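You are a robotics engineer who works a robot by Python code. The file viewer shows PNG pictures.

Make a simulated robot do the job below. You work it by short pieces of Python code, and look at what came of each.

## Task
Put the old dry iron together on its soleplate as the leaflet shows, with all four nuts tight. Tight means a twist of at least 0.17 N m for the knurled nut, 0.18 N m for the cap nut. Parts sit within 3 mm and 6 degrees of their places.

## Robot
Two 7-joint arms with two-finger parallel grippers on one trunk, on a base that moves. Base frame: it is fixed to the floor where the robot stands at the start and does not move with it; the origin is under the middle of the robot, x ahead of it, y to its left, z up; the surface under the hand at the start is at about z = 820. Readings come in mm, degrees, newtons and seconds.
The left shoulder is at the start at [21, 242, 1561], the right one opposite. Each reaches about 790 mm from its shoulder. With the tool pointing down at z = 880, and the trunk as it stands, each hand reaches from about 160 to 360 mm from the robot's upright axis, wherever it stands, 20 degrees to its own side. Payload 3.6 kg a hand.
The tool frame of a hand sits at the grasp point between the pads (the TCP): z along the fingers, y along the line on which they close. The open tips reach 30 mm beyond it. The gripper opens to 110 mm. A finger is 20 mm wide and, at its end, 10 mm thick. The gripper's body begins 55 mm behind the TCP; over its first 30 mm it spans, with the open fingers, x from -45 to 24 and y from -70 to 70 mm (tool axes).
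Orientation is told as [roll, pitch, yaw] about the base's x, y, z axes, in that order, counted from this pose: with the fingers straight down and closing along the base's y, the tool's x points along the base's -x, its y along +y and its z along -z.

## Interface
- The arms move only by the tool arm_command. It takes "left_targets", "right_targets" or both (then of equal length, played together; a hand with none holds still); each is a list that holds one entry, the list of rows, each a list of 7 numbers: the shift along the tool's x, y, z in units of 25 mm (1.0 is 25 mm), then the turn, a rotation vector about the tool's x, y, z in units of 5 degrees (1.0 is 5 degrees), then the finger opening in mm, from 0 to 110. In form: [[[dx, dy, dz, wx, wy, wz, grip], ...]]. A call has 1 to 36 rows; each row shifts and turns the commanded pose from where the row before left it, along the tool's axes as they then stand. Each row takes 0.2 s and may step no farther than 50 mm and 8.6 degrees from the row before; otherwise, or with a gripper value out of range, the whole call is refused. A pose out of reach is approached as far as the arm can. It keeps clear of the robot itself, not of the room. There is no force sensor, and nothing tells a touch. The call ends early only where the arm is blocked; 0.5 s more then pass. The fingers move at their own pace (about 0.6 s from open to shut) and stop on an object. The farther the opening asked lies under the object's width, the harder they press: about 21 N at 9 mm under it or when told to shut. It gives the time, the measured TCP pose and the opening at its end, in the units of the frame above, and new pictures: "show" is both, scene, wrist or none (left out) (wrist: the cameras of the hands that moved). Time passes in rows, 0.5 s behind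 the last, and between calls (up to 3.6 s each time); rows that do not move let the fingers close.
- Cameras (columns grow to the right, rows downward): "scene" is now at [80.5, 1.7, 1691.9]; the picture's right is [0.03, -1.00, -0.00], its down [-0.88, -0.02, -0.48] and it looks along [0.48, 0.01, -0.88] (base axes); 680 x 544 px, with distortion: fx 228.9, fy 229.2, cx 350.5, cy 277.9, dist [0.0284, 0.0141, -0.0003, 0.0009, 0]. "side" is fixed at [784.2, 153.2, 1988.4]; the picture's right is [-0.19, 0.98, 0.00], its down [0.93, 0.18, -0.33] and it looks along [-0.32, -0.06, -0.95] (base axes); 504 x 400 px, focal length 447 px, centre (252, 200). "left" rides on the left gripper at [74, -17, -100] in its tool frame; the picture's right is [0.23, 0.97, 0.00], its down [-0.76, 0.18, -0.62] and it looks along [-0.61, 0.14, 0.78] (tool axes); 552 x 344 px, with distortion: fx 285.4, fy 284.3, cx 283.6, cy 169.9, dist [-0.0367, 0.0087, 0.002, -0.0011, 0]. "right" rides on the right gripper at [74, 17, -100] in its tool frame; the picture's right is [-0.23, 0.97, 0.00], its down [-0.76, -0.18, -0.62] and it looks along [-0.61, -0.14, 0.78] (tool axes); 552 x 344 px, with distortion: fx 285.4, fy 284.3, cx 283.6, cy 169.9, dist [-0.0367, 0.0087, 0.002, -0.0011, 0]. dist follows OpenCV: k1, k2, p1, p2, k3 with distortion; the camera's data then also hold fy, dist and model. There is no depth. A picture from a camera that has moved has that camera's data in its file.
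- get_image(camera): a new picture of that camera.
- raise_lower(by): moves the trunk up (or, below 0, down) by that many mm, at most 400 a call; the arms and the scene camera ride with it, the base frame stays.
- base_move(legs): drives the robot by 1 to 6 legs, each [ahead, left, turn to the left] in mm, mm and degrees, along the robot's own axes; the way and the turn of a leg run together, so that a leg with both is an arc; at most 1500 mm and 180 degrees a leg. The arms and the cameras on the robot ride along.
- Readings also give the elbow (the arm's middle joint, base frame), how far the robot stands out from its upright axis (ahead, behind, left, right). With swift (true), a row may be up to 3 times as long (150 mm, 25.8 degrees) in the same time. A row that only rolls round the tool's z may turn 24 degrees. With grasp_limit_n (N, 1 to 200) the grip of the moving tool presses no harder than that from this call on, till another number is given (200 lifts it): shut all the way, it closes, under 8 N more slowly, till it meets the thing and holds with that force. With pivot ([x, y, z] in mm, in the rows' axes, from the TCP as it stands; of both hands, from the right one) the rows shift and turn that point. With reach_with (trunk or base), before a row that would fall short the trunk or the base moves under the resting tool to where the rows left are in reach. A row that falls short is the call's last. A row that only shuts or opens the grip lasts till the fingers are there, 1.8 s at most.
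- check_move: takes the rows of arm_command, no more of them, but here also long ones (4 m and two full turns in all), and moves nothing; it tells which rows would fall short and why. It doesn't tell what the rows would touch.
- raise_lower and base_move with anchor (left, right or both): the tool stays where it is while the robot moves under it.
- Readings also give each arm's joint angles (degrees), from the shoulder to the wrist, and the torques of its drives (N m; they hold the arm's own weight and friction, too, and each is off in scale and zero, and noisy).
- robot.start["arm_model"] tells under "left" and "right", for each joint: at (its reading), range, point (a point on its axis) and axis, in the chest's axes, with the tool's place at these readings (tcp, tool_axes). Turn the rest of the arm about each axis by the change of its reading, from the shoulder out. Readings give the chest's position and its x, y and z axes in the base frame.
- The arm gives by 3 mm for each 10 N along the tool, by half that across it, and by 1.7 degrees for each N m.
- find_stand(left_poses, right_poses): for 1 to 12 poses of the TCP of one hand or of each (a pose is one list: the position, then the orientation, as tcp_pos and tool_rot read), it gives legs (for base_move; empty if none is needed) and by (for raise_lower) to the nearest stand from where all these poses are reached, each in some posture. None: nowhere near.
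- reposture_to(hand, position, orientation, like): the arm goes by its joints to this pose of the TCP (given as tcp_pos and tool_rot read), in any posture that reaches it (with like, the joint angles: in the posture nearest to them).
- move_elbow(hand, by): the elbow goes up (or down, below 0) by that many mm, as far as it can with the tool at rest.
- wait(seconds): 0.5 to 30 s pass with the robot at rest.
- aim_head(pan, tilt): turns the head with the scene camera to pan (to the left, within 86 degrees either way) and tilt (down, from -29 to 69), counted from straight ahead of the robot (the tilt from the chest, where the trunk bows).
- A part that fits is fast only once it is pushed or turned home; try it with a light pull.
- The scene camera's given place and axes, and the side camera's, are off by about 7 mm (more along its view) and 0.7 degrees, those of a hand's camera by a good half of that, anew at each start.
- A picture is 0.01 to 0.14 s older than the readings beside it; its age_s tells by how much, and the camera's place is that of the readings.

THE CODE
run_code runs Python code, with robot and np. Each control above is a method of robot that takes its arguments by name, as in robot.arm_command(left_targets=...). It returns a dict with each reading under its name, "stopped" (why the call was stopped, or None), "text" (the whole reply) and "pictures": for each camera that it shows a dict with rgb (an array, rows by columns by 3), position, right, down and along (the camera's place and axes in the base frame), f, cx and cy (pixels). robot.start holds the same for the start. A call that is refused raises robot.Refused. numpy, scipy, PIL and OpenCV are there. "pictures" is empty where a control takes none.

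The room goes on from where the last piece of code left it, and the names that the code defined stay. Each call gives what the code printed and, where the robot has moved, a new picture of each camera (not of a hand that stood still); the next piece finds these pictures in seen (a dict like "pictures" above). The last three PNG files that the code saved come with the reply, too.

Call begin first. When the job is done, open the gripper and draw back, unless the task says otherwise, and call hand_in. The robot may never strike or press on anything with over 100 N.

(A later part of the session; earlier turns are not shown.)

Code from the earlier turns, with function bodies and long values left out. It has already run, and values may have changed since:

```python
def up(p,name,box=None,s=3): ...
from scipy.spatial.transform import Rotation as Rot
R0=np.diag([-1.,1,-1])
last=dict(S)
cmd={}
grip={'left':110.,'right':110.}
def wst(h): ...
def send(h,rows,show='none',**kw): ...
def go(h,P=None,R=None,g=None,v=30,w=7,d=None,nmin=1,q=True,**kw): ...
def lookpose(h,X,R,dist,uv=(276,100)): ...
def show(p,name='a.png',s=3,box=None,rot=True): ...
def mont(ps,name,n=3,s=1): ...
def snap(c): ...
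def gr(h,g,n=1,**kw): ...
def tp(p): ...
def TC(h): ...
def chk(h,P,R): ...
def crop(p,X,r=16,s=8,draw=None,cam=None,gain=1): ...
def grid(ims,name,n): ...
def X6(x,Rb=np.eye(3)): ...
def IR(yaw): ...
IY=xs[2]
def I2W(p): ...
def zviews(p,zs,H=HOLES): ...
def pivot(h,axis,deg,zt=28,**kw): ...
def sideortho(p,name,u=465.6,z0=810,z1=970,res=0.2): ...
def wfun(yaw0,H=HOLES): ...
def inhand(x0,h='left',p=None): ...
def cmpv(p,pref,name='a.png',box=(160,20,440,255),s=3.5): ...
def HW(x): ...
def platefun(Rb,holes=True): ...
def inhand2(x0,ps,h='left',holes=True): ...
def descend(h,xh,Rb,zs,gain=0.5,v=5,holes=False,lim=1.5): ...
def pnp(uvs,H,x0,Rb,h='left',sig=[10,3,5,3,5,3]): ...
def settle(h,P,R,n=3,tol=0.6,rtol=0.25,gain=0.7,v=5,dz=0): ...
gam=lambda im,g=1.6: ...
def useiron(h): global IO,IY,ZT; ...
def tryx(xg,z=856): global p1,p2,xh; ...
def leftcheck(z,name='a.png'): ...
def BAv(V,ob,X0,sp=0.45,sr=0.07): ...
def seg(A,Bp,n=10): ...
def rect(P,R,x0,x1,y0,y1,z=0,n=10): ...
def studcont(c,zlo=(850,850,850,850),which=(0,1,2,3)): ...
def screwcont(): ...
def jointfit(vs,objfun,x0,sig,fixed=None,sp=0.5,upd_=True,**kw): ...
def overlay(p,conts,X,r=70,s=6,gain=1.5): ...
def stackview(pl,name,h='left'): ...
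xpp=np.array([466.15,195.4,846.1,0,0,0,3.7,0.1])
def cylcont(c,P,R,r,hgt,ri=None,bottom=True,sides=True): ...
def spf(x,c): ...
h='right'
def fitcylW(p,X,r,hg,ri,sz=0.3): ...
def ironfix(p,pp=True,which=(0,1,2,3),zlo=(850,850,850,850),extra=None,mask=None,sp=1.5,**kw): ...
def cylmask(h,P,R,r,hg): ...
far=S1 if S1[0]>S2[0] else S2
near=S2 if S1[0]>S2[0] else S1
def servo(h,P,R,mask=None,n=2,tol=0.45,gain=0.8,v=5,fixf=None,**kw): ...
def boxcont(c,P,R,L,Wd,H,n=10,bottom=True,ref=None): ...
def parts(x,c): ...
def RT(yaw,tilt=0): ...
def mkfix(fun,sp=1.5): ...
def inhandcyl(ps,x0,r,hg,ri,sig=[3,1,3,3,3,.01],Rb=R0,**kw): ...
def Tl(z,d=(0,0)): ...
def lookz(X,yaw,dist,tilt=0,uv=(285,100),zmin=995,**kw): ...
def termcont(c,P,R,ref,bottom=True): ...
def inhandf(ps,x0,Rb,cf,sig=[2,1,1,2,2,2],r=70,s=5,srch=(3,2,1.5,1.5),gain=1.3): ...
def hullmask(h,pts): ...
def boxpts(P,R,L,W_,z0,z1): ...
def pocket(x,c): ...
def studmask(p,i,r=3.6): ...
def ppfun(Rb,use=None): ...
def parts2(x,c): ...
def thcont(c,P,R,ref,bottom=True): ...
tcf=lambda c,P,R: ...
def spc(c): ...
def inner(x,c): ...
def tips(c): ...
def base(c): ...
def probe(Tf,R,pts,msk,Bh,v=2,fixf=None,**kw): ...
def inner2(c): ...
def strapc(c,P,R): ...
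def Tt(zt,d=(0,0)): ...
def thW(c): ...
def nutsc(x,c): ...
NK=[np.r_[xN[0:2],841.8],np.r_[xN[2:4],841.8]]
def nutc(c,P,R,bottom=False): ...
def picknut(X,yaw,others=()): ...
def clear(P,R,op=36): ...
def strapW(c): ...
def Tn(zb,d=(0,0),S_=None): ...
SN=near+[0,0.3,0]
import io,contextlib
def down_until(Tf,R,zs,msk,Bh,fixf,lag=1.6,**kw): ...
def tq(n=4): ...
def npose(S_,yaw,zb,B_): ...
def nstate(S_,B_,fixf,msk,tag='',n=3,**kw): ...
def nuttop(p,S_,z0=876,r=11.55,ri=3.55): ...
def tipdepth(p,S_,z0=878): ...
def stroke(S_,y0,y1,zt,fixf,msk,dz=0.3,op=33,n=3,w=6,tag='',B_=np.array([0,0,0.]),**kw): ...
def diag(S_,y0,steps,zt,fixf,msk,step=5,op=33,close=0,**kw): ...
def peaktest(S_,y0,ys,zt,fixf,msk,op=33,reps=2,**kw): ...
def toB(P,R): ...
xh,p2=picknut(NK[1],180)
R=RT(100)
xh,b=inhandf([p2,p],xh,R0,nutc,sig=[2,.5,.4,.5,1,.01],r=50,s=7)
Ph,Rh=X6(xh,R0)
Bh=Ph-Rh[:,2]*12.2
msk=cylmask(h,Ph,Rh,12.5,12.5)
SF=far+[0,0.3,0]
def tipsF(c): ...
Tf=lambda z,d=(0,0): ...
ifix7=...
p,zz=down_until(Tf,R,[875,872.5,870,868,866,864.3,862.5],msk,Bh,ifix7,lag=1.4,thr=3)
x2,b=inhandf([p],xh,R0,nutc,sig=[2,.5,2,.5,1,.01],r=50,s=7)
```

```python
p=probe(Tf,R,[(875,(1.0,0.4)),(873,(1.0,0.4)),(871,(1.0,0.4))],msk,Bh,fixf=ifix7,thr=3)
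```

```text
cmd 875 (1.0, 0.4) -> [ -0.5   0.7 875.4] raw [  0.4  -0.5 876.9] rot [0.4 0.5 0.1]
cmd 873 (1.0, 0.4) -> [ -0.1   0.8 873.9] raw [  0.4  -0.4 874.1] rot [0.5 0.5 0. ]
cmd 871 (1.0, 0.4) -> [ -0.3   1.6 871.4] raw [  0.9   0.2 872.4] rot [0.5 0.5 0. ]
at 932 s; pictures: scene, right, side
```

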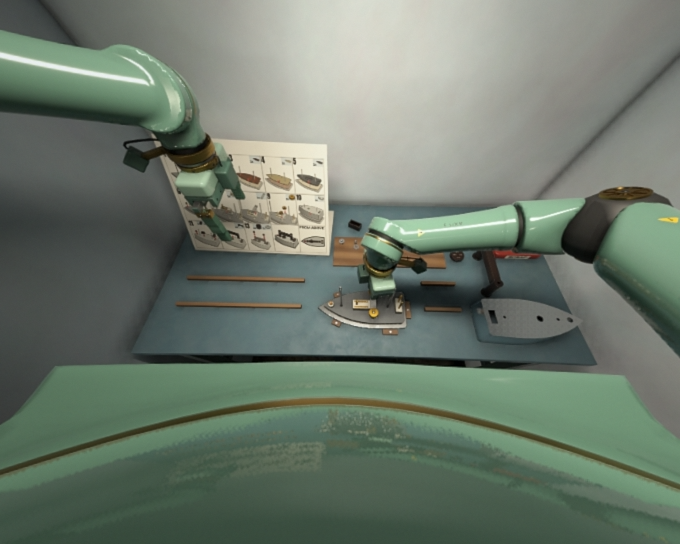

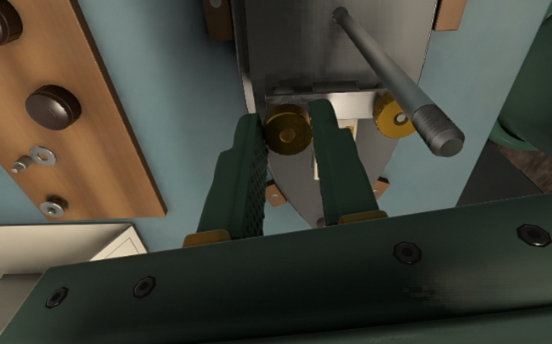

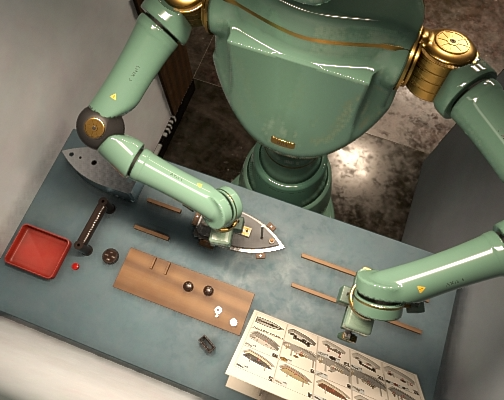

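```python
Tf=lambda z,d=(0,0):Tn(z,np.add(d,(0.7,0.3)),SF)
p,zz=down_until(Tf,R,[869,867,865.5,864,862.5],msk,Bh,ifix7,lag=1.6,thr=3)
x2,b=inhandf([p],xh,R0,nutc,sig=[2,.5,2,.5,1,.01],r=50,s=7)
c=[b]
if zz<867.5:
    go(h,*npose(SF+[.7,.3,0],100,zz-1,Bh),q=False)
    go(h,*npose(SF+[.7,.3,0],58,zz-1.2,Bh),w=4);p=nstate(SF,Bh,ifix7,msk,thr=3)
    x2,b=inhandf([p],xh,R0,nutc,sig=[2,.5,2,.5,1,.01],r=50,s=7);c.append(b)
grid(c,'a.png',len(c))
```

```text
cmd 869 (0, 0) -> [ -0.8   1.3 869.7] raw [ -1.3  -0.4 869.6] rot [0.4 0.4 0.1]
    torq [14.07, -1.82, 6.61, 2.7, -0.21, -0.19, -0.03]
cmd 867 (0, 0) -> [ -1.2   0.3 867.8] raw [ -0.1  -1.1 869.3] rot [ 0.4  0.4 -0. ]
    torq [13.71, -2.02, 6.05, 2.95, -0.18, -0.17, -0.02]
cmd 865.5 (0, 0) -> [ -1.1   0.8 865.9] raw [  0.1  -0.9 866.4] rot [0.3 0.4 0. ]
    torq [14.71, -3.06, 7.04, 3.26, -0.19, -0.32, -0.06]
cmd 864 (0, 0) -> [ -1.1   0.8 865.8] raw [  0.1  -0.9 866.4] rot [0.3 0.5 0.1]
    torq [12.84, -1.84, 6.3, 2.28, -0.28, -0.47, -0.07]
edgefit [1.97, 0.28, 17.26, 0.27, 0.87, 0.0] n 40 med 0.21 sd [0.63, 0.14, 1.06, 0.48, 0.95, 0.01]
right [494.5 110.6 899.1] [ 0.4  0.2 58. ] op 22.5 err [ 0.5 -1.2  1.7] [ 0.   0.4 -0. ] elb [ 424.4 -164.6 1147.9] q [  61   24  -92  101 -152   98  173]
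 yaw 58 nut [  0.5   0.3 866.9] drot [-0.03, 0.35, 0.03] t7 -0.093 sd 0.017 op 22.5 q7 173
edgefit [0.02, 0.36, 20.2, 0.35, -0.93, -0.0] n 41 med 0.26 sd [0.83, 0.19, 1.4, 0.5, 1.78, 0.01]
at 939 s; pictures: scene, right, side, a.png
```

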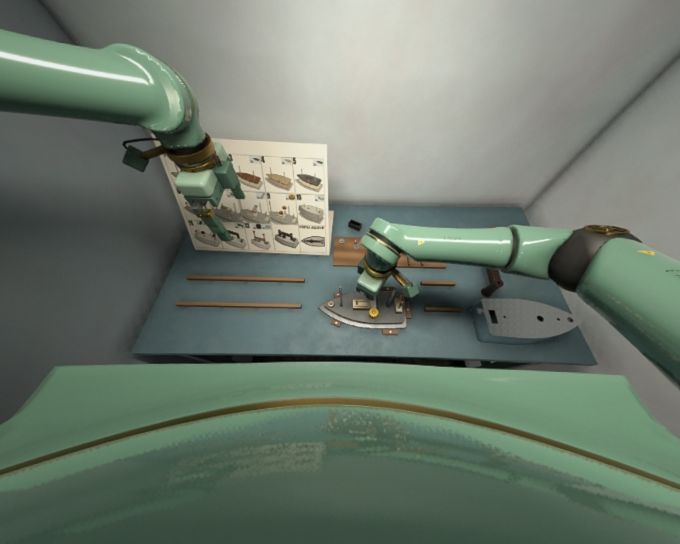

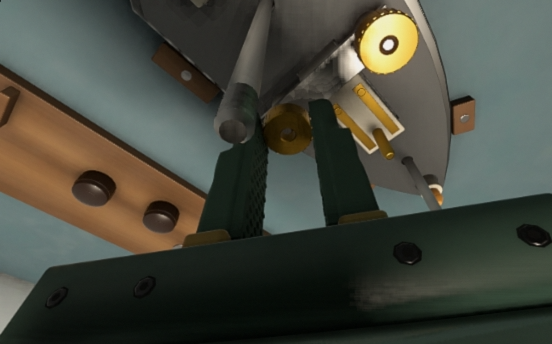

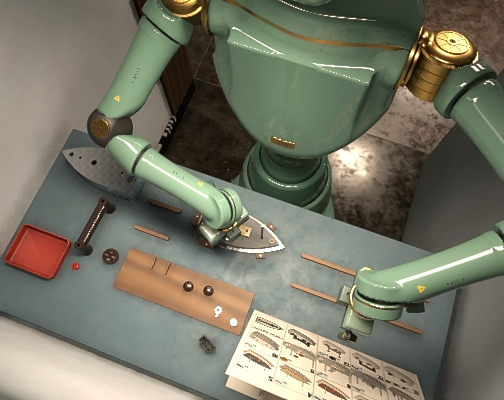

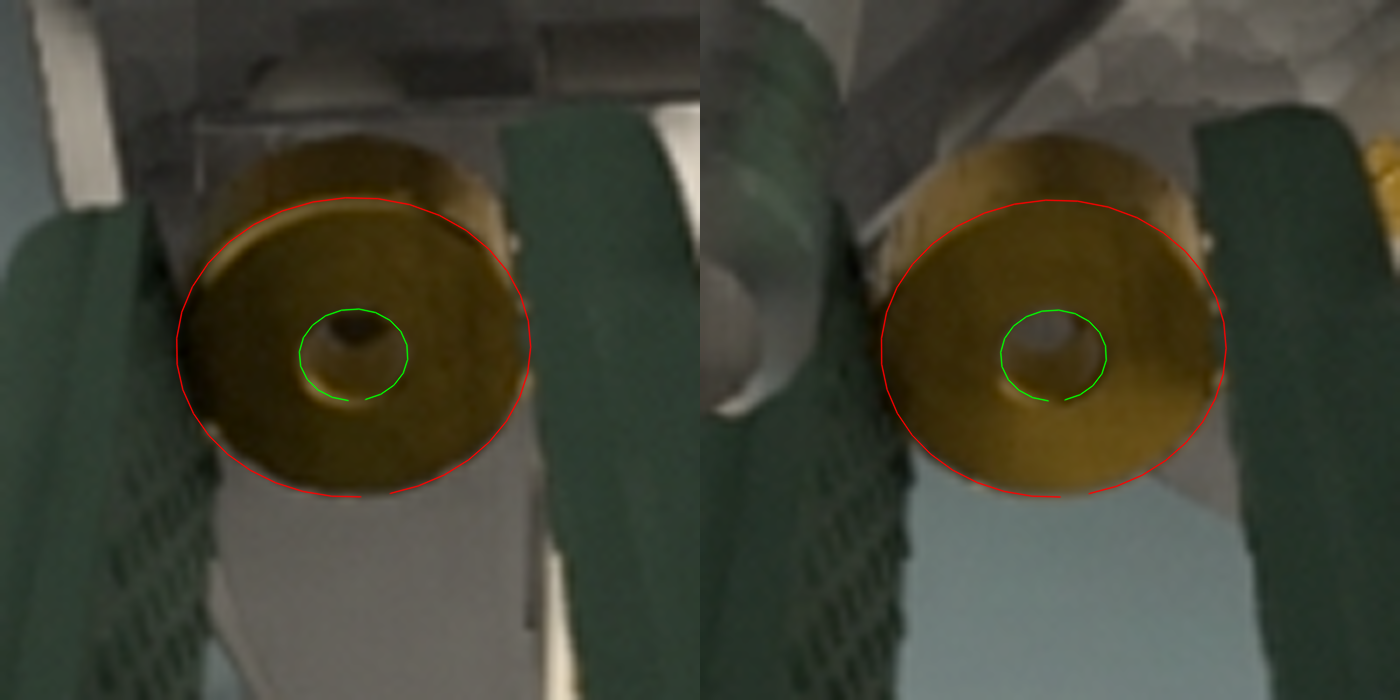

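```python
turned=42.
def mk8(zt):return mkfix(lambda c:studcont(c,(850,850,862,862),(0,1))+screwcont()+platefun(IR(IY),False)(xpp)+thW(c)[1:2]+nutc(c,SN+[0,0,875.1],np.eye(3))+nutc(c,SF+[0,0,zt],np.eye(3))*2,sp=1.)
def quick(S_,y0,y1,zt,fixf,op=31,**kw):
    grip[h]=float(op);send(h,[[0,0,0,0,0,0,float(op)]]);go(h,*npose(S_,y0,zt,np.zeros(3)),w=8,q=False)
    for k in range(2):
        p0=snap(h)
        with contextlib.redirect_stdout(io.StringIO()):p0['fx']=fixf(p0,mask=None,**kw)
        e=tp(p0)[0]-cmd[h][0];er=Rot.from_matrix(tp(p0)[1]@cmd[h][1].T).as_rotvec()
        if np.abs(e[:2]).max()<0.7 and abs(e[2])<1.2:break
        P,R=cmd[h];cmd[h]=(P+0.7*e,Rot.from_rotvec(.5*er).as_matrix()@R);go(h,P,R,q=False)
    grip[h]=0.;send(h,[[0,0,0,0,0,0,0.]]);o0=last[h+'_opening']
    go(h,*npose(S_,y1,zt-.2,np.zeros(3)),w=6,q=False)
    p=snap(h);p['p0']=p0
    return p,(last[h+'_joint torques'][6],o0,last[h+'_opening'],round(last[h+'_joint angles'][6]),e.round(1).tolist())
fp=[]
for i in range(12):
    p,info=quick(SF,101,62,896.5,mk8(max(875.2,878.9-turned/360*1.1)),thr=3);turned+=39;fp.append(p);print(i,info)
grid([crop(p['p0'],tipdepth(p['p0'],SF,878),14,10,gain=1.6) for p in fp],'a.png',6)
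```

```text
0 (-0.02, 22.3, 22.3, 168, [-0.5, 0.6, -0.0])
1 (0.01, 22.3, 22.3, 168, [-0.3, -0.1, -0.3])
2 (-0.02, 22.7, 22.7, 168, [-0.5, 0.4, -0.3])
3 (-0.01, 22.7, 22.7, 168, [0.2, -0.0, 0.1])
4 (0.02, 22.3, 22.3, 169, [0.2, 0.1, 0.2])
5 (-0.1, 22.6, 22.6, 169, [0.1, 0.3, -0.6])
6 (-0.09, 22.8, 22.8, 169, [-0.0, -0.1, -0.6])
7 (-0.01, 22.5, 22.5, 168, [0.1, 0.5, -0.9])
8 (-0.02, 22.5, 22.1, 170, [0.1, -0.2, -0.4])
9 (0.0, 22.8, 22.8, 170, [-0.1, 0.5, -0.1])
10 (0.1, 22.2, 22.2, 169, [0.2, -0.3, 0.2])
11 (-0.04, 22.4, 22.4, 170, [0.4, -0.4, -0.3])
at 993 s; pictures: scene, right, side, a.png
```

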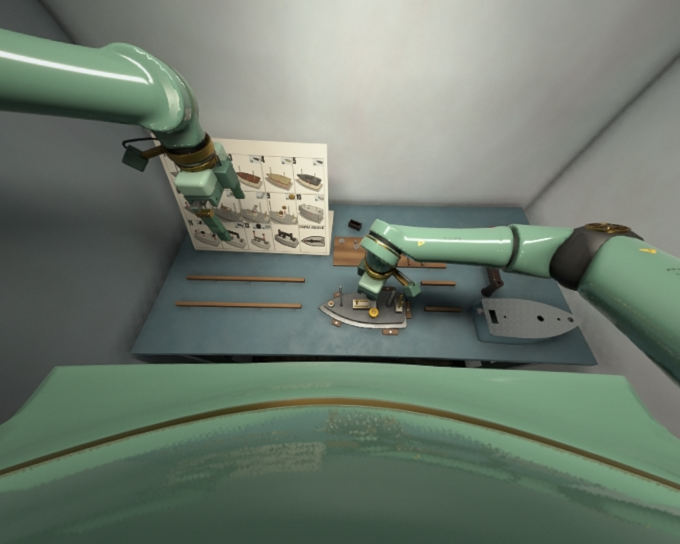

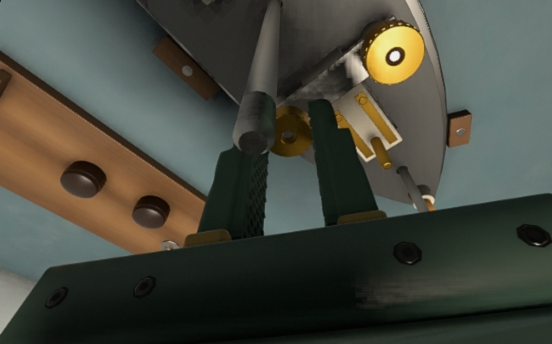

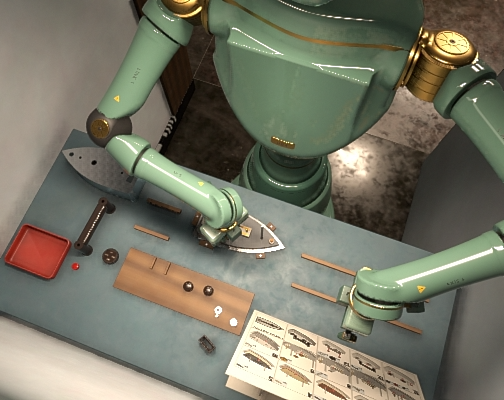

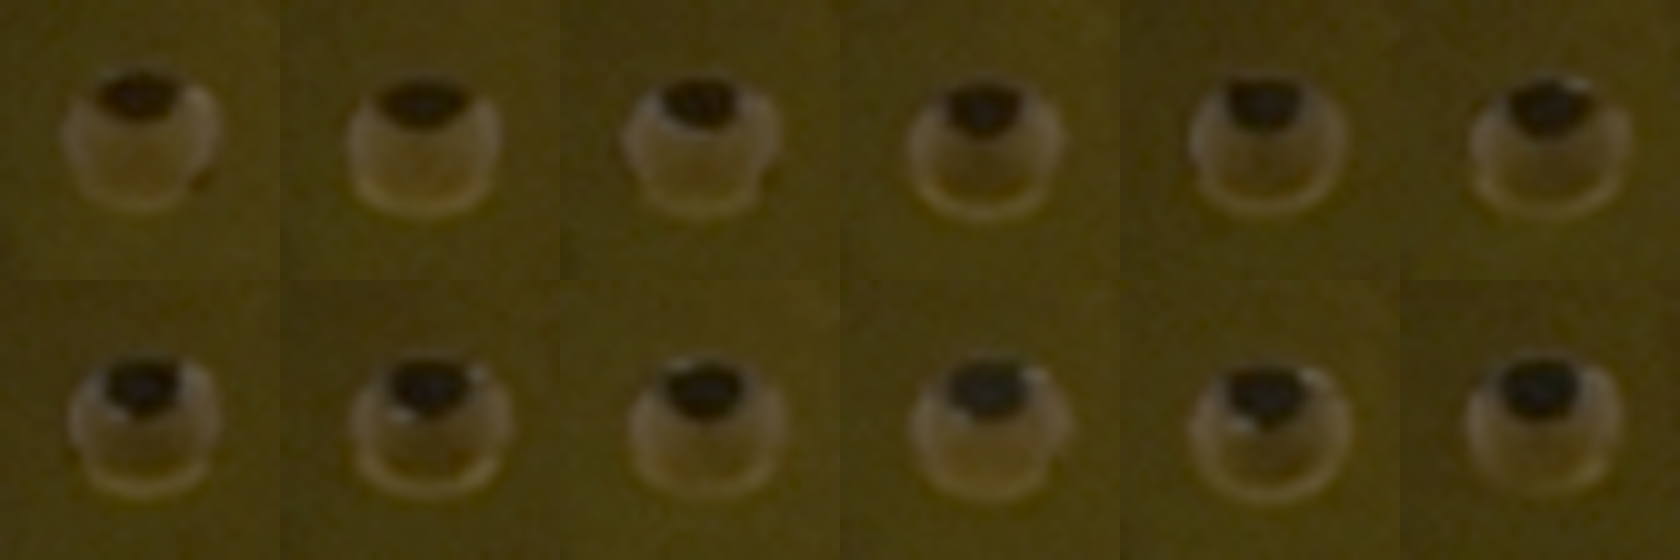

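```python
for i in range(22):
    p,info=quick(SF,101,62,896,mk8(max(875.2,878.9-turned/360*1.1)),thr=3);turned+=39;fp.append(p);print(i,turned,info)
grid([crop(p['p0'],tipdepth(p['p0'],SF,876.5),14,10,gain=1.6) for p in fp[12::2]+fp[-1:]],'a.png',6)
```

```text
0 549.0 (-0.04, 22.6, 22.5, 170, [0.4, 0.1, 0.4])
1 588.0 (-0.09, 22.6, 22.6, 170, [-0.1, -0.1, -0.6])
2 627.0 (-0.09, 22.0, 21.9, 169, [-0.4, -1.1, 0.0])
3 666.0 (-0.04, 22.4, 22.4, 170, [0.9, 0.2, 0.1])
4 705.0 (-0.06, 22.7, 22.7, 169, [-0.4, -0.1, -0.5])
5 744.0 (-0.07, 22.1, 22.1, 169, [0.3, -0.2, -0.4])
6 783.0 (0.0, 22.2, 22.1, 169, [0.1, 0.2, -1.0])
7 822.0 (-0.01, 22.6, 22.6, 170, [0.8, -0.4, 0.4])
8 861.0 (0.02, 22.5, 22.5, 170, [-0.0, 0.0, -0.1])
9 900.0 (0.0, 21.9, 21.9, 170, [0.3, 0.2, -0.3])
10 939.0 (0.01, 22.5, 22.5, 169, [0.3, 0.1, -0.4])
11 978.0 (-0.04, 22.4, 22.4, 170, [0.7, -0.0, -0.0])
12 1017.0 (-0.05, 22.3, 22.3, 169, [-0.1, -0.7, -0.2])
13 1056.0 (-0.07, 22.4, 22.3, 169, [-0.6, -0.5, 0.4])
14 1095.0 (0.05, 22.6, 22.6, 169, [-0.5, -0.3, 0.3])
15 1134.0 (-0.06, 22.3, 22.3, 170, [0.3, 0.2, -0.5])
16 1173.0 (-0.05, 22.1, 22.1, 170, [-0.2, 0.7, -0.9])
17 1212.0 (-0.08, 22.7, 22.7, 170, [-0.4, 0.0, -0.5])
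18 1251.0 (-0.05, 22.7, 22.7, 170, [0.3, 0.2, -0.5])
19 1290.0 (0.04, 22.1, 22.1, 169, [0.0, -0.0, -0.7])
20 1329.0 (-0.07, 22.4, 22.4, 169, [-0.6, 0.2, 0.1])
21 1368.0 (-0.07, 22.7, 22.7, 170, [-0.7, -0.6, 0.4])
at 1096 s; pictures: scene, side, a.png
```

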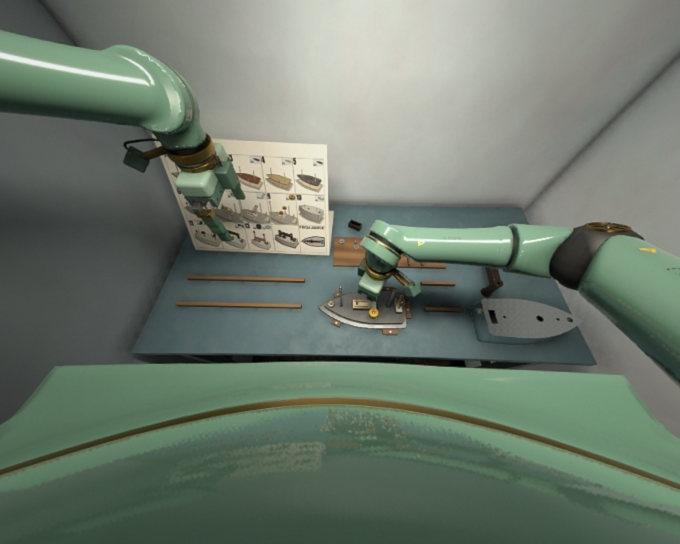

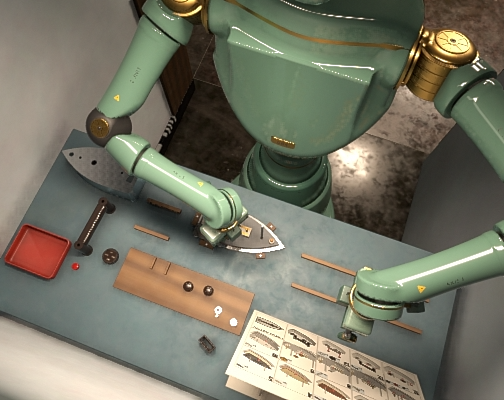

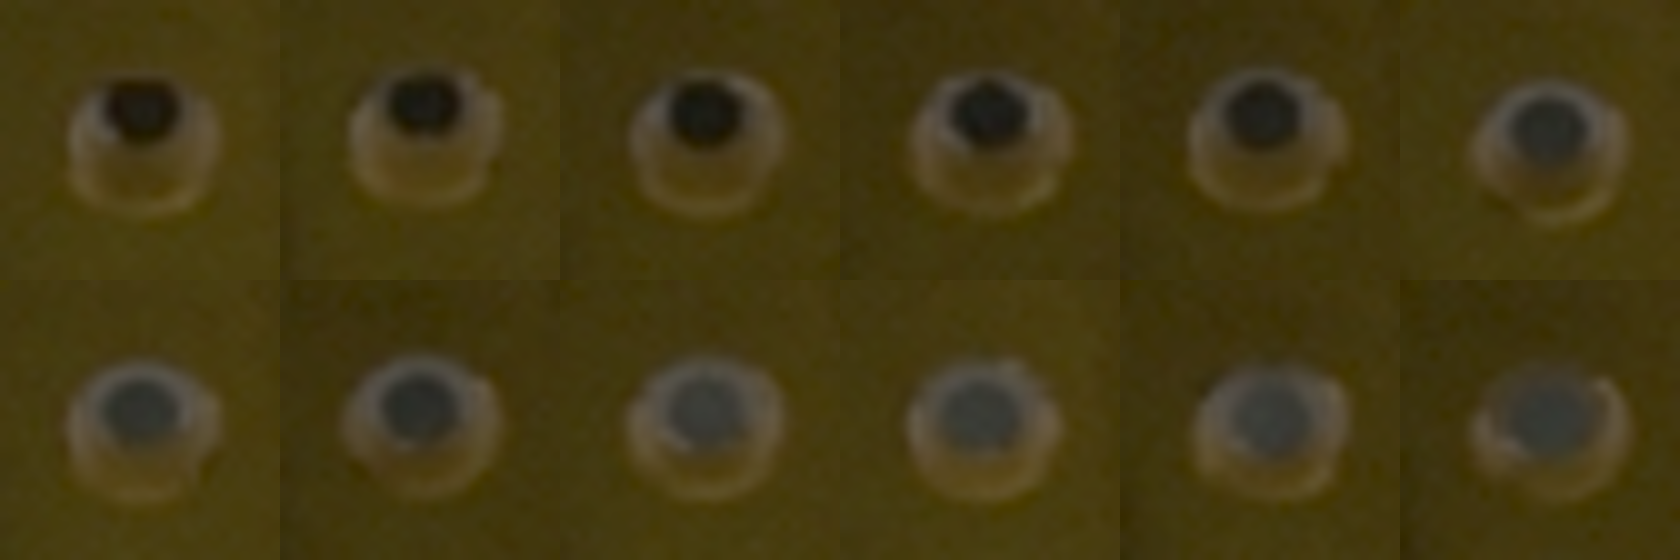

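```python
f8=mk8(875.2)
for i in range(8):
    p,info=quick(SF,101,62,895.5,f8,thr=3);turned+=39;fp.append(p);print(i,turned,info)
ps=diag(SF,101,10,895.5,f8,None,step=3.9,op=31,thr=3)
ps=diag(SF,101,10,895.5,f8,None,step=3.9,op=31,thr=3)
grid([crop(p['p0'],tipdepth(p['p0'],SF,875.5),14,10,gain=1.6) for p in fp[-8:]],'a.png',4)
```

```text
0 1407.0 (0.1, 22.3, 22.3, 170, [-0.2, 0.0, -0.3])
1 1446.0 (0.03, 22.0, 22.0, 170, [-0.1, -0.3, 0.2])
2 1485.0 (0.1, 22.5, 22.0, 170, [0.2, -0.0, 0.4])
3 1524.0 (0.14, 22.7, 22.3, 170, [-0.4, 0.0, -0.3])
4 1563.0 (0.2, 22.3, 22.2, 170, [0.0, -0.0, 0.4])
5 1602.0 (0.23, 22.3, 22.4, 170, [-0.3, 0.7, 0.5])
6 1641.0 (0.11, 22.2, 22.1, 170, [-0.3, 0.4, 0.8])
7 1680.0 (0.08, 22.7, 22.6, 169, [-0.2, -0.5, 0.1])
t7 [-0.09, 0.02, 0.17, 0.24, 0.13, 0.09, 0.1, 0.03, 0.01, 0.12, 0.07] mean 0.107
  yaw lag mean 0.43 op [22.3, 22.2, 22.2, 22.2, 22.5, 22.9, 23.0, 22.9, 22.5, 22.2, 22.2]
t7 [-0.09, 0.05, 0.04, 0.12, 0.12, 0.02, 0.11, 0.1, 0.01, 0.07, 0.06] mean 0.072
  yaw lag mean 0.41 op [22.4, 22.3, 22.3, 22.3, 22.6, 22.7, 22.7, 22.7, 22.4, 22.3, 22.3]
at 1150 s; pictures: scene, side, a.png
```

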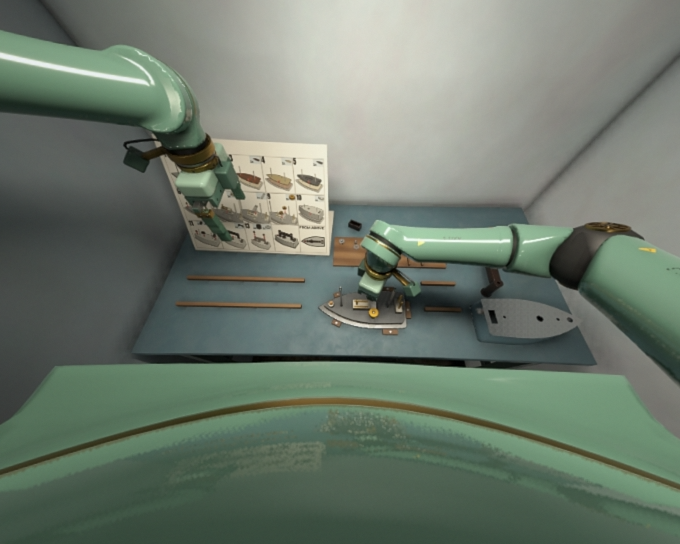

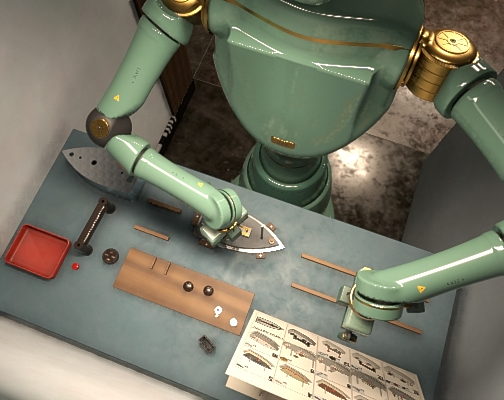

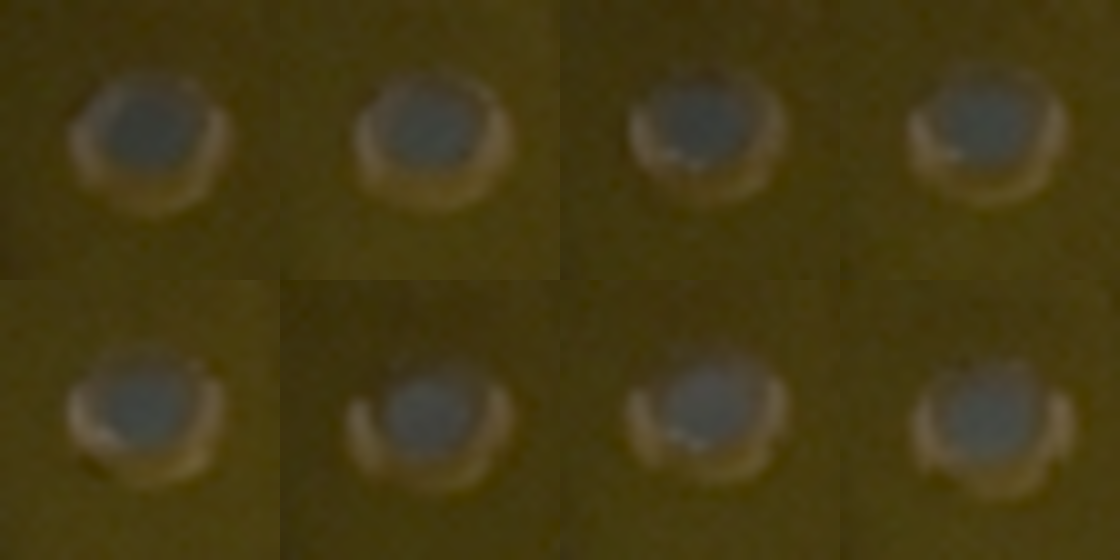

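```python
for i in range(3):
    p,info=quick(SF,101,62,895.5,f8,thr=3);print(i,info)
gr(h,34);go(h,*npose(SF,85,896,np.zeros(3)),q=False);go(h,d=[0,0,30],v=8,q=False);go(h,far+[0,0,1015],RT(95),v=20)
go(h,near+[0,0,1015],RT(160),v=20,w=8)
go(h,near+[0,0,925],v=15)
f9=mkfix(lambda c:studcont(c,(850,850,862,862),(0,1))+screwcont()+platefun(IR(IY),False)(xpp)+thW(c)[1:2]+nutc(c,SN+[0,0,875.1],np.eye(3))*2+nutc(c,SF+[0,0,875.1],np.eye(3)),sp=1.)
p=servo(h,SN+[0,0,912],RT(160),n=2,fixf=f9,thr=3)
ps=diag(SN,160,15,895.5,f9,None,thr=3)
ps=diag(SN,160,15,895.5,f9,None,thr=3)
```

```text
0 (0.23, 22.7, 22.1, 170, [-0.0, 0.1, 0.1])
1 (0.12, 22.4, 22.3, 170, [0.4, -0.1, -0.3])
2 (0.13, 22.3, 22.2, 170, [0.5, -0.4, 0.1])
opening 34.2
right [ 493.9  109.6 1015.4] [-0.1  0.2 95.1] op 34.2 err [ 0.2 -1.9  0.4] [-0.2 -0.1  0.1] elb [ 459.4 -174.  1242. ] q [  81   26  -96  113 -136  102  142]
right [ 439.   112.7 1017.2] [  0.    0.1 159.9] op 34.2 err [1.3 0.8 2.2] [-0.  -0.1 -0.1] elb [ 464.6 -169.7 1275.1] q [  89   25 -106  124 -132   93   94]
right [437.8 110.  925.9] [  0.    0.1 159.8] op 34.2 err [ 0.1 -1.9  0.9] [-0.  -0.1 -0.2] elb [ 461.1 -161.2 1221.8] q [  79   23 -113  115 -140   84   96]
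fix [-0.17, 2.19, -0.31] tool-cmd [0.17, -0.66, 0.09] [-0.0, -0.05, -0.24]
fix [0.13, 1.34, -0.25] tool-cmd [-0.22, -0.75, -0.33] [0.02, 0.01, 0.27]
t7 [-0.09, 0.13, 0.2, 0.11, 0.12, 0.01, -0.03, 0.11, 0.08, 0.07, 0.06, 0.06, 0.05, 0.14, 0.13, 0.13] mean 0.089
  yaw lag mean 0.34 op [22.4, 22.2, 22.3, 22.7, 22.7, 22.6, 22.0, 22.0, 22.4, 22.6, 22.5, 22.4, 22.2, 22.3, 22.4, 22.5]
t7 [-0.13, 0.06, 0.16, 0.09, 0.0, -0.12, 0.05, 0.27, 0.19, 0.03, 0.03, -0.02, 0.09, 0.18, 0.15, 0.04] mean 0.081
  yaw lag mean 0.38 op [22.2, 22.0, 22.1, 22.7, 22.7, 22.5, 22.5, 22.2, 22.5, 22.5, 22.4, 22.6, 22.2, 22.3, 22.4, 22.8]
at 1196 s; pictures: scene, right, side
```

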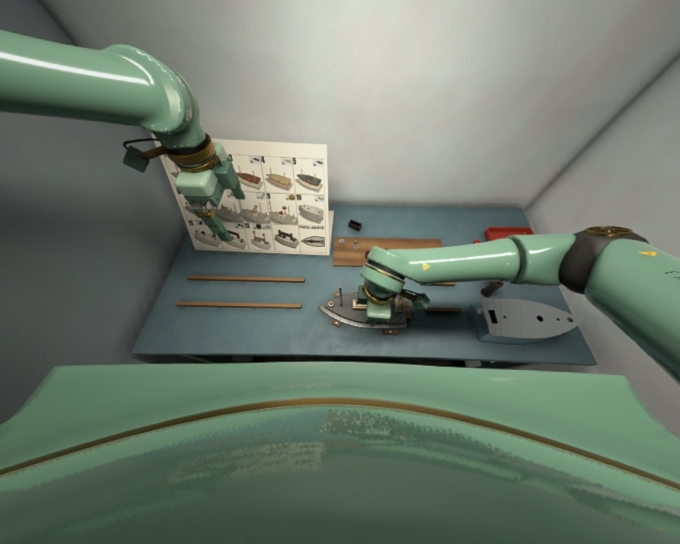

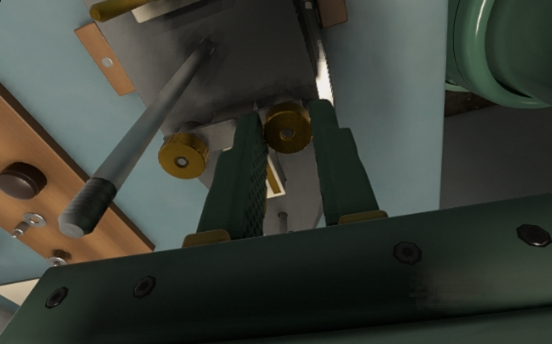

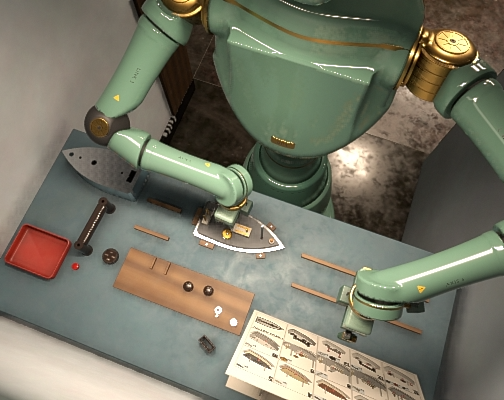

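```python
gr(h,36);go(h,d=[0,0,30],v=8,q=False);go(h,near+[0,0,1020],RT(120),v=20,q=False)
gr(h,80)
go(h,[580,120,1020],RT(180),w=8,q=False)
R=RT(180,-30);P=lookpose(h,I2W([-70,0,860]),R,235,(285,100));print(P,clear(P,R,80),chk(h,P,R)['text'][:150])
assert P[2]>895 and clear(P,R,80)>25
go(h,P,R,w=5,v=15);p=snap(h);sv=[p]
show(p,'a.png',3.5,box=(100,0,552,230))
```

```text
opening 35.6
opening 79.8
[541.3 121.5 947.6] 57.5 every row is in reach
right [540.8 117.4 948.2] [  -0.2  -30.1 -179.9] op 79.8 err [-0.5 -4.   0.6] [ 0.2  0.1 -0. ] elb [ 471.5  -91.3 1226.6] q [  80   10 -106   66 -102  102   21]
at 1204 s; pictures: scene, right, side, a.png
```

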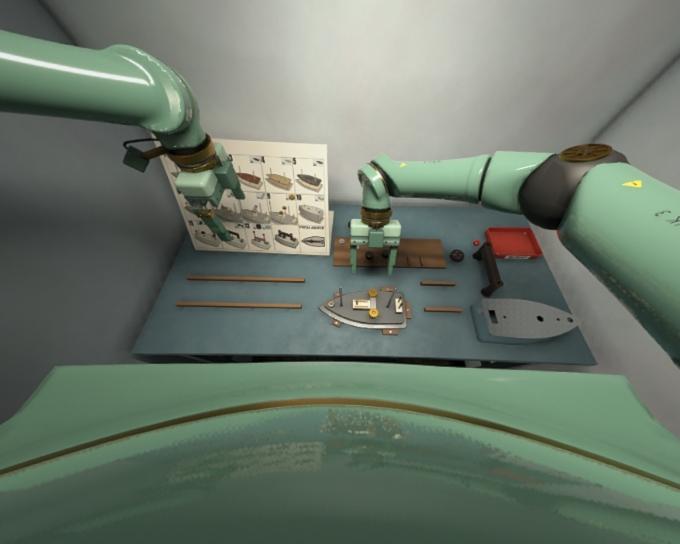

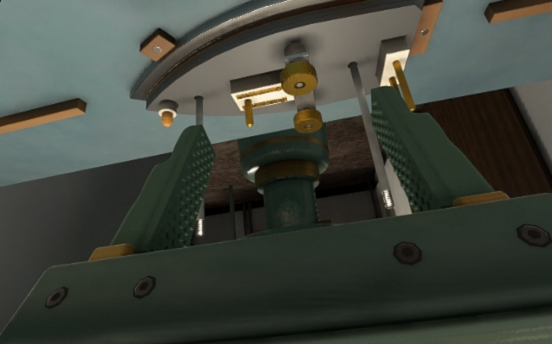

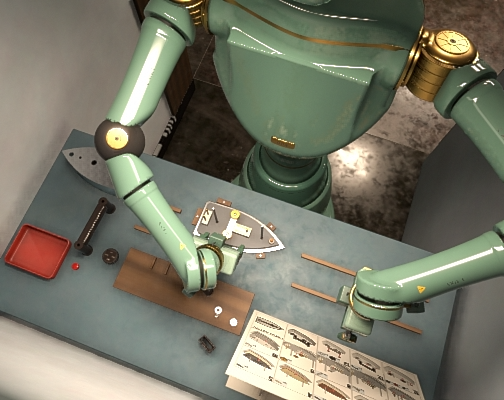

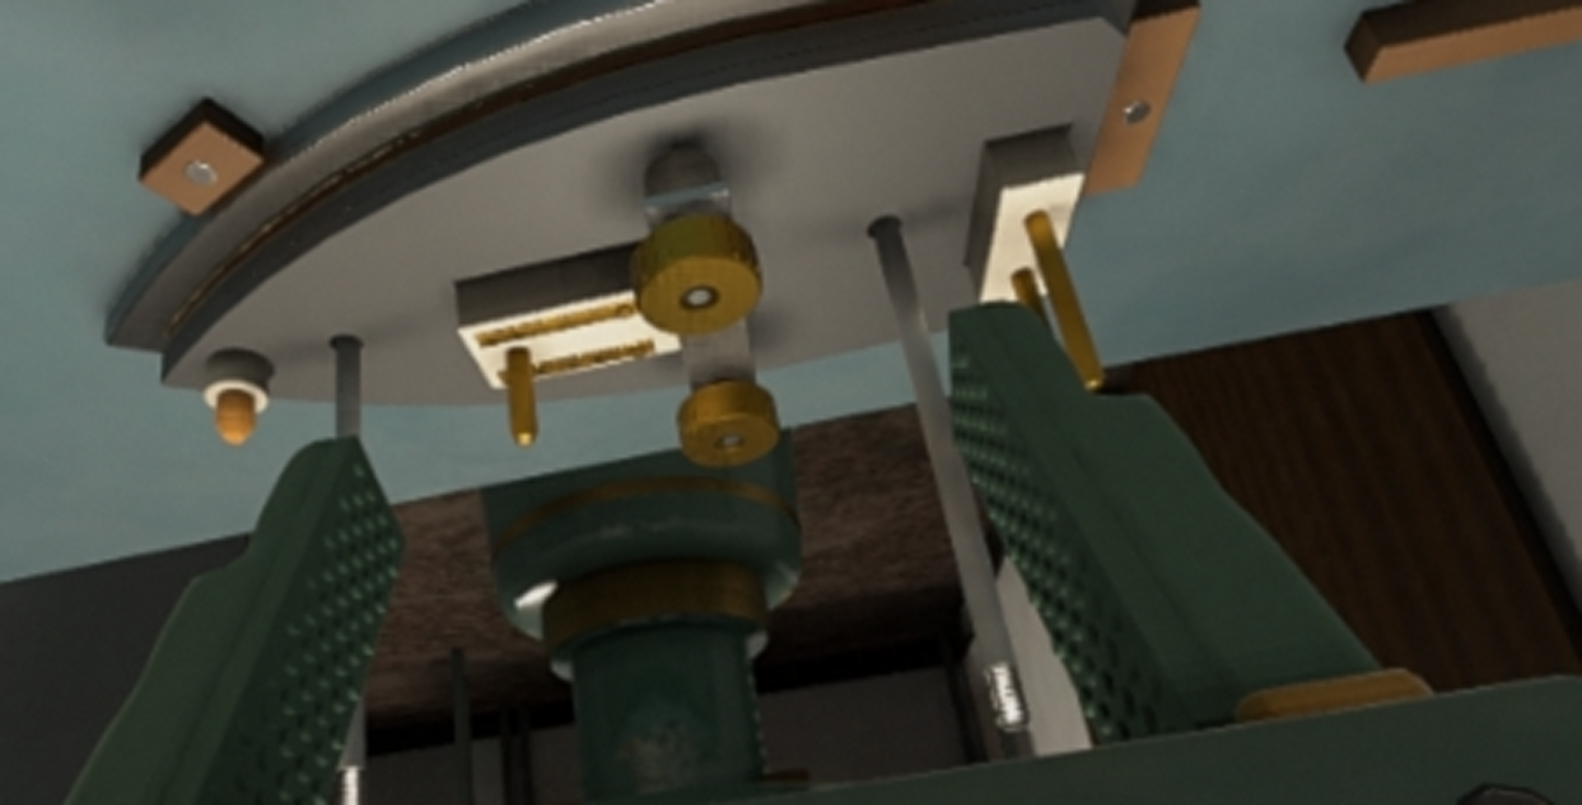

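```python
go(h,[560,100,1030],RT(180),w=6,q=False)
gr(h,110)
cv=[]
go(h,[520,-60,1040],RT(-135),w=6)
go(h,[470,-150,1040],RT(-100),w=6)
p=snap(h);cv.append(p);show(p,'a.png',2.5)
```

```text
opening 110.0
right [ 521.2  -61.6 1042.6] [  -0.3   -0.3 -135. ] op 110.0 err [ 1.2 -1.6  2.6] [-0.   0.4 -0. ] elb [ 379.7 -295.9 1325.6] q [ 102   53 -115  119 -118   85   -4]
right [ 469.7 -154.2 1039.7] [ -0.    0.3 -99.9] op 110.0 err [-0.3 -4.2 -0.3] [ 0.3 -0.1  0.1] elb [ 283.5 -356.2 1325.4] q [ 113   73 -127  128 -122   85  -51]
at 1210 s; pictures: scene, right, side, a.png
```

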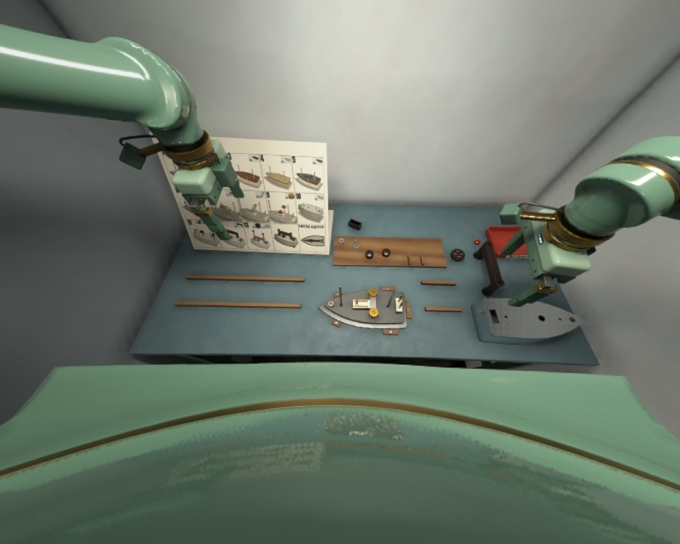

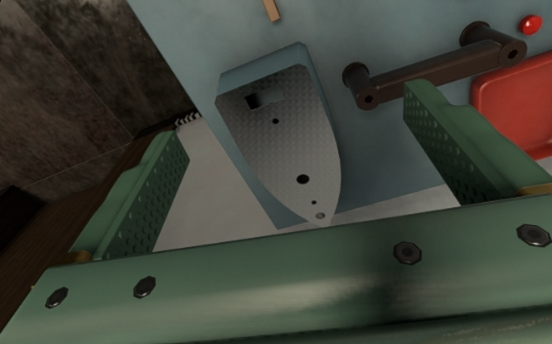

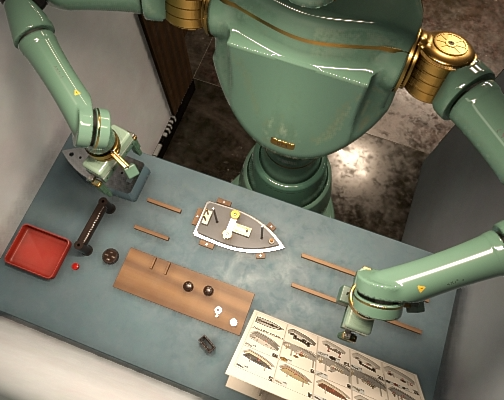

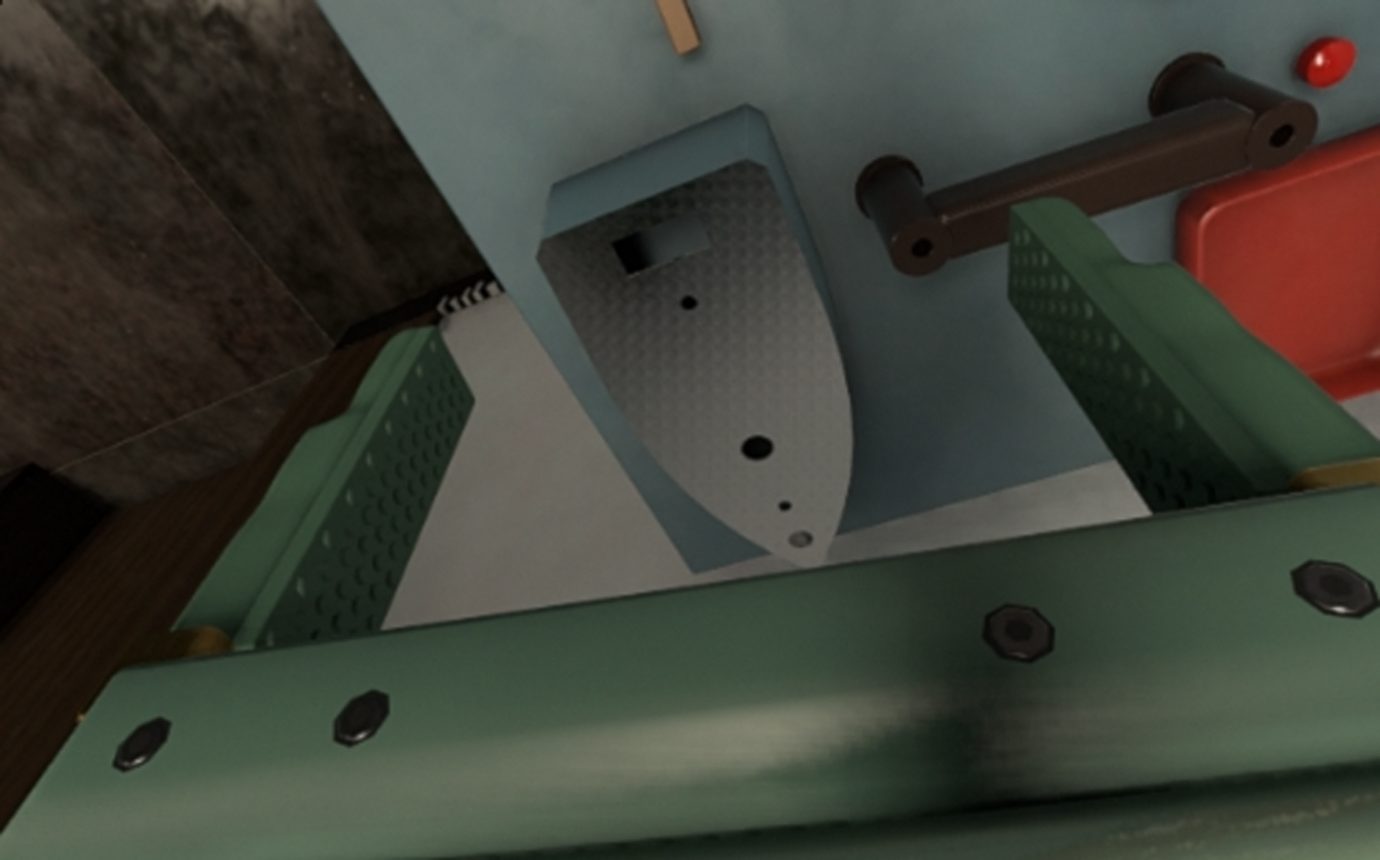

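```python
cv.append(lookz([436,-235,875],-90,215,uv=(285,100),zmin=940));wst(h)
go(h,[450,-250,1030],RT(-170),w=7,q=False)
cv.append(lookz([436,-265,870],-170,275,uv=(285,110),zmin=940));wst(h)
go(h,[450,-250,1030],RT(-100),w=7,q=False)
go(h,[450,-250,1030],RT(-30),w=7);print(last["right joints allow a turn about the tool's z of"])
cv.append(lookz([436,-265,870],-25,275,uv=(285,110),zmin=940));wst(h)
mont(cv,'a.png',2,1.8)
```

```text
right [ 439.2 -222.5  968.8] [ -0.1   0.2 -90.1] op 110.0 err [ 0.8 -1.  -1.6] [ 0.2  0.1 -0.1] elb [ 226.1 -371.2 1288.3] q [ 107   85 -133  123 -128   77  -70]
right [ 484.2 -269.3 1017.5] [   0.    -0.3 -169.9] op 110.0 err [ 1.2 -2.7  1.5] [-0.1  0.3  0.1] elb [ 230.7 -373.9 1300.3] q [ 104   84 -120  112 -121   86   -7]
right [ 450.6 -252.  1031.2] [ -0.1   0.3 -30. ] op 110.0 err [ 0.6 -2.   1.2] [0.1 0.3 0. ] elb [ 200.8 -376.2 1298.6] q [  98   90 -111  121 -126   91 -145]
[310.0, -20.0]
right [ 398.5 -239.2 1017.4] [ -0.2   0.  -25. ] op 110.0 err [ 0.1 -2.4  1.4] [-0.2  0.1 -0. ] elb [ 157.8 -375.4 1292.9] q [  94   97 -112  131 -130   88 -145]
at 1222 s; pictures: scene, right, side, a.png
```

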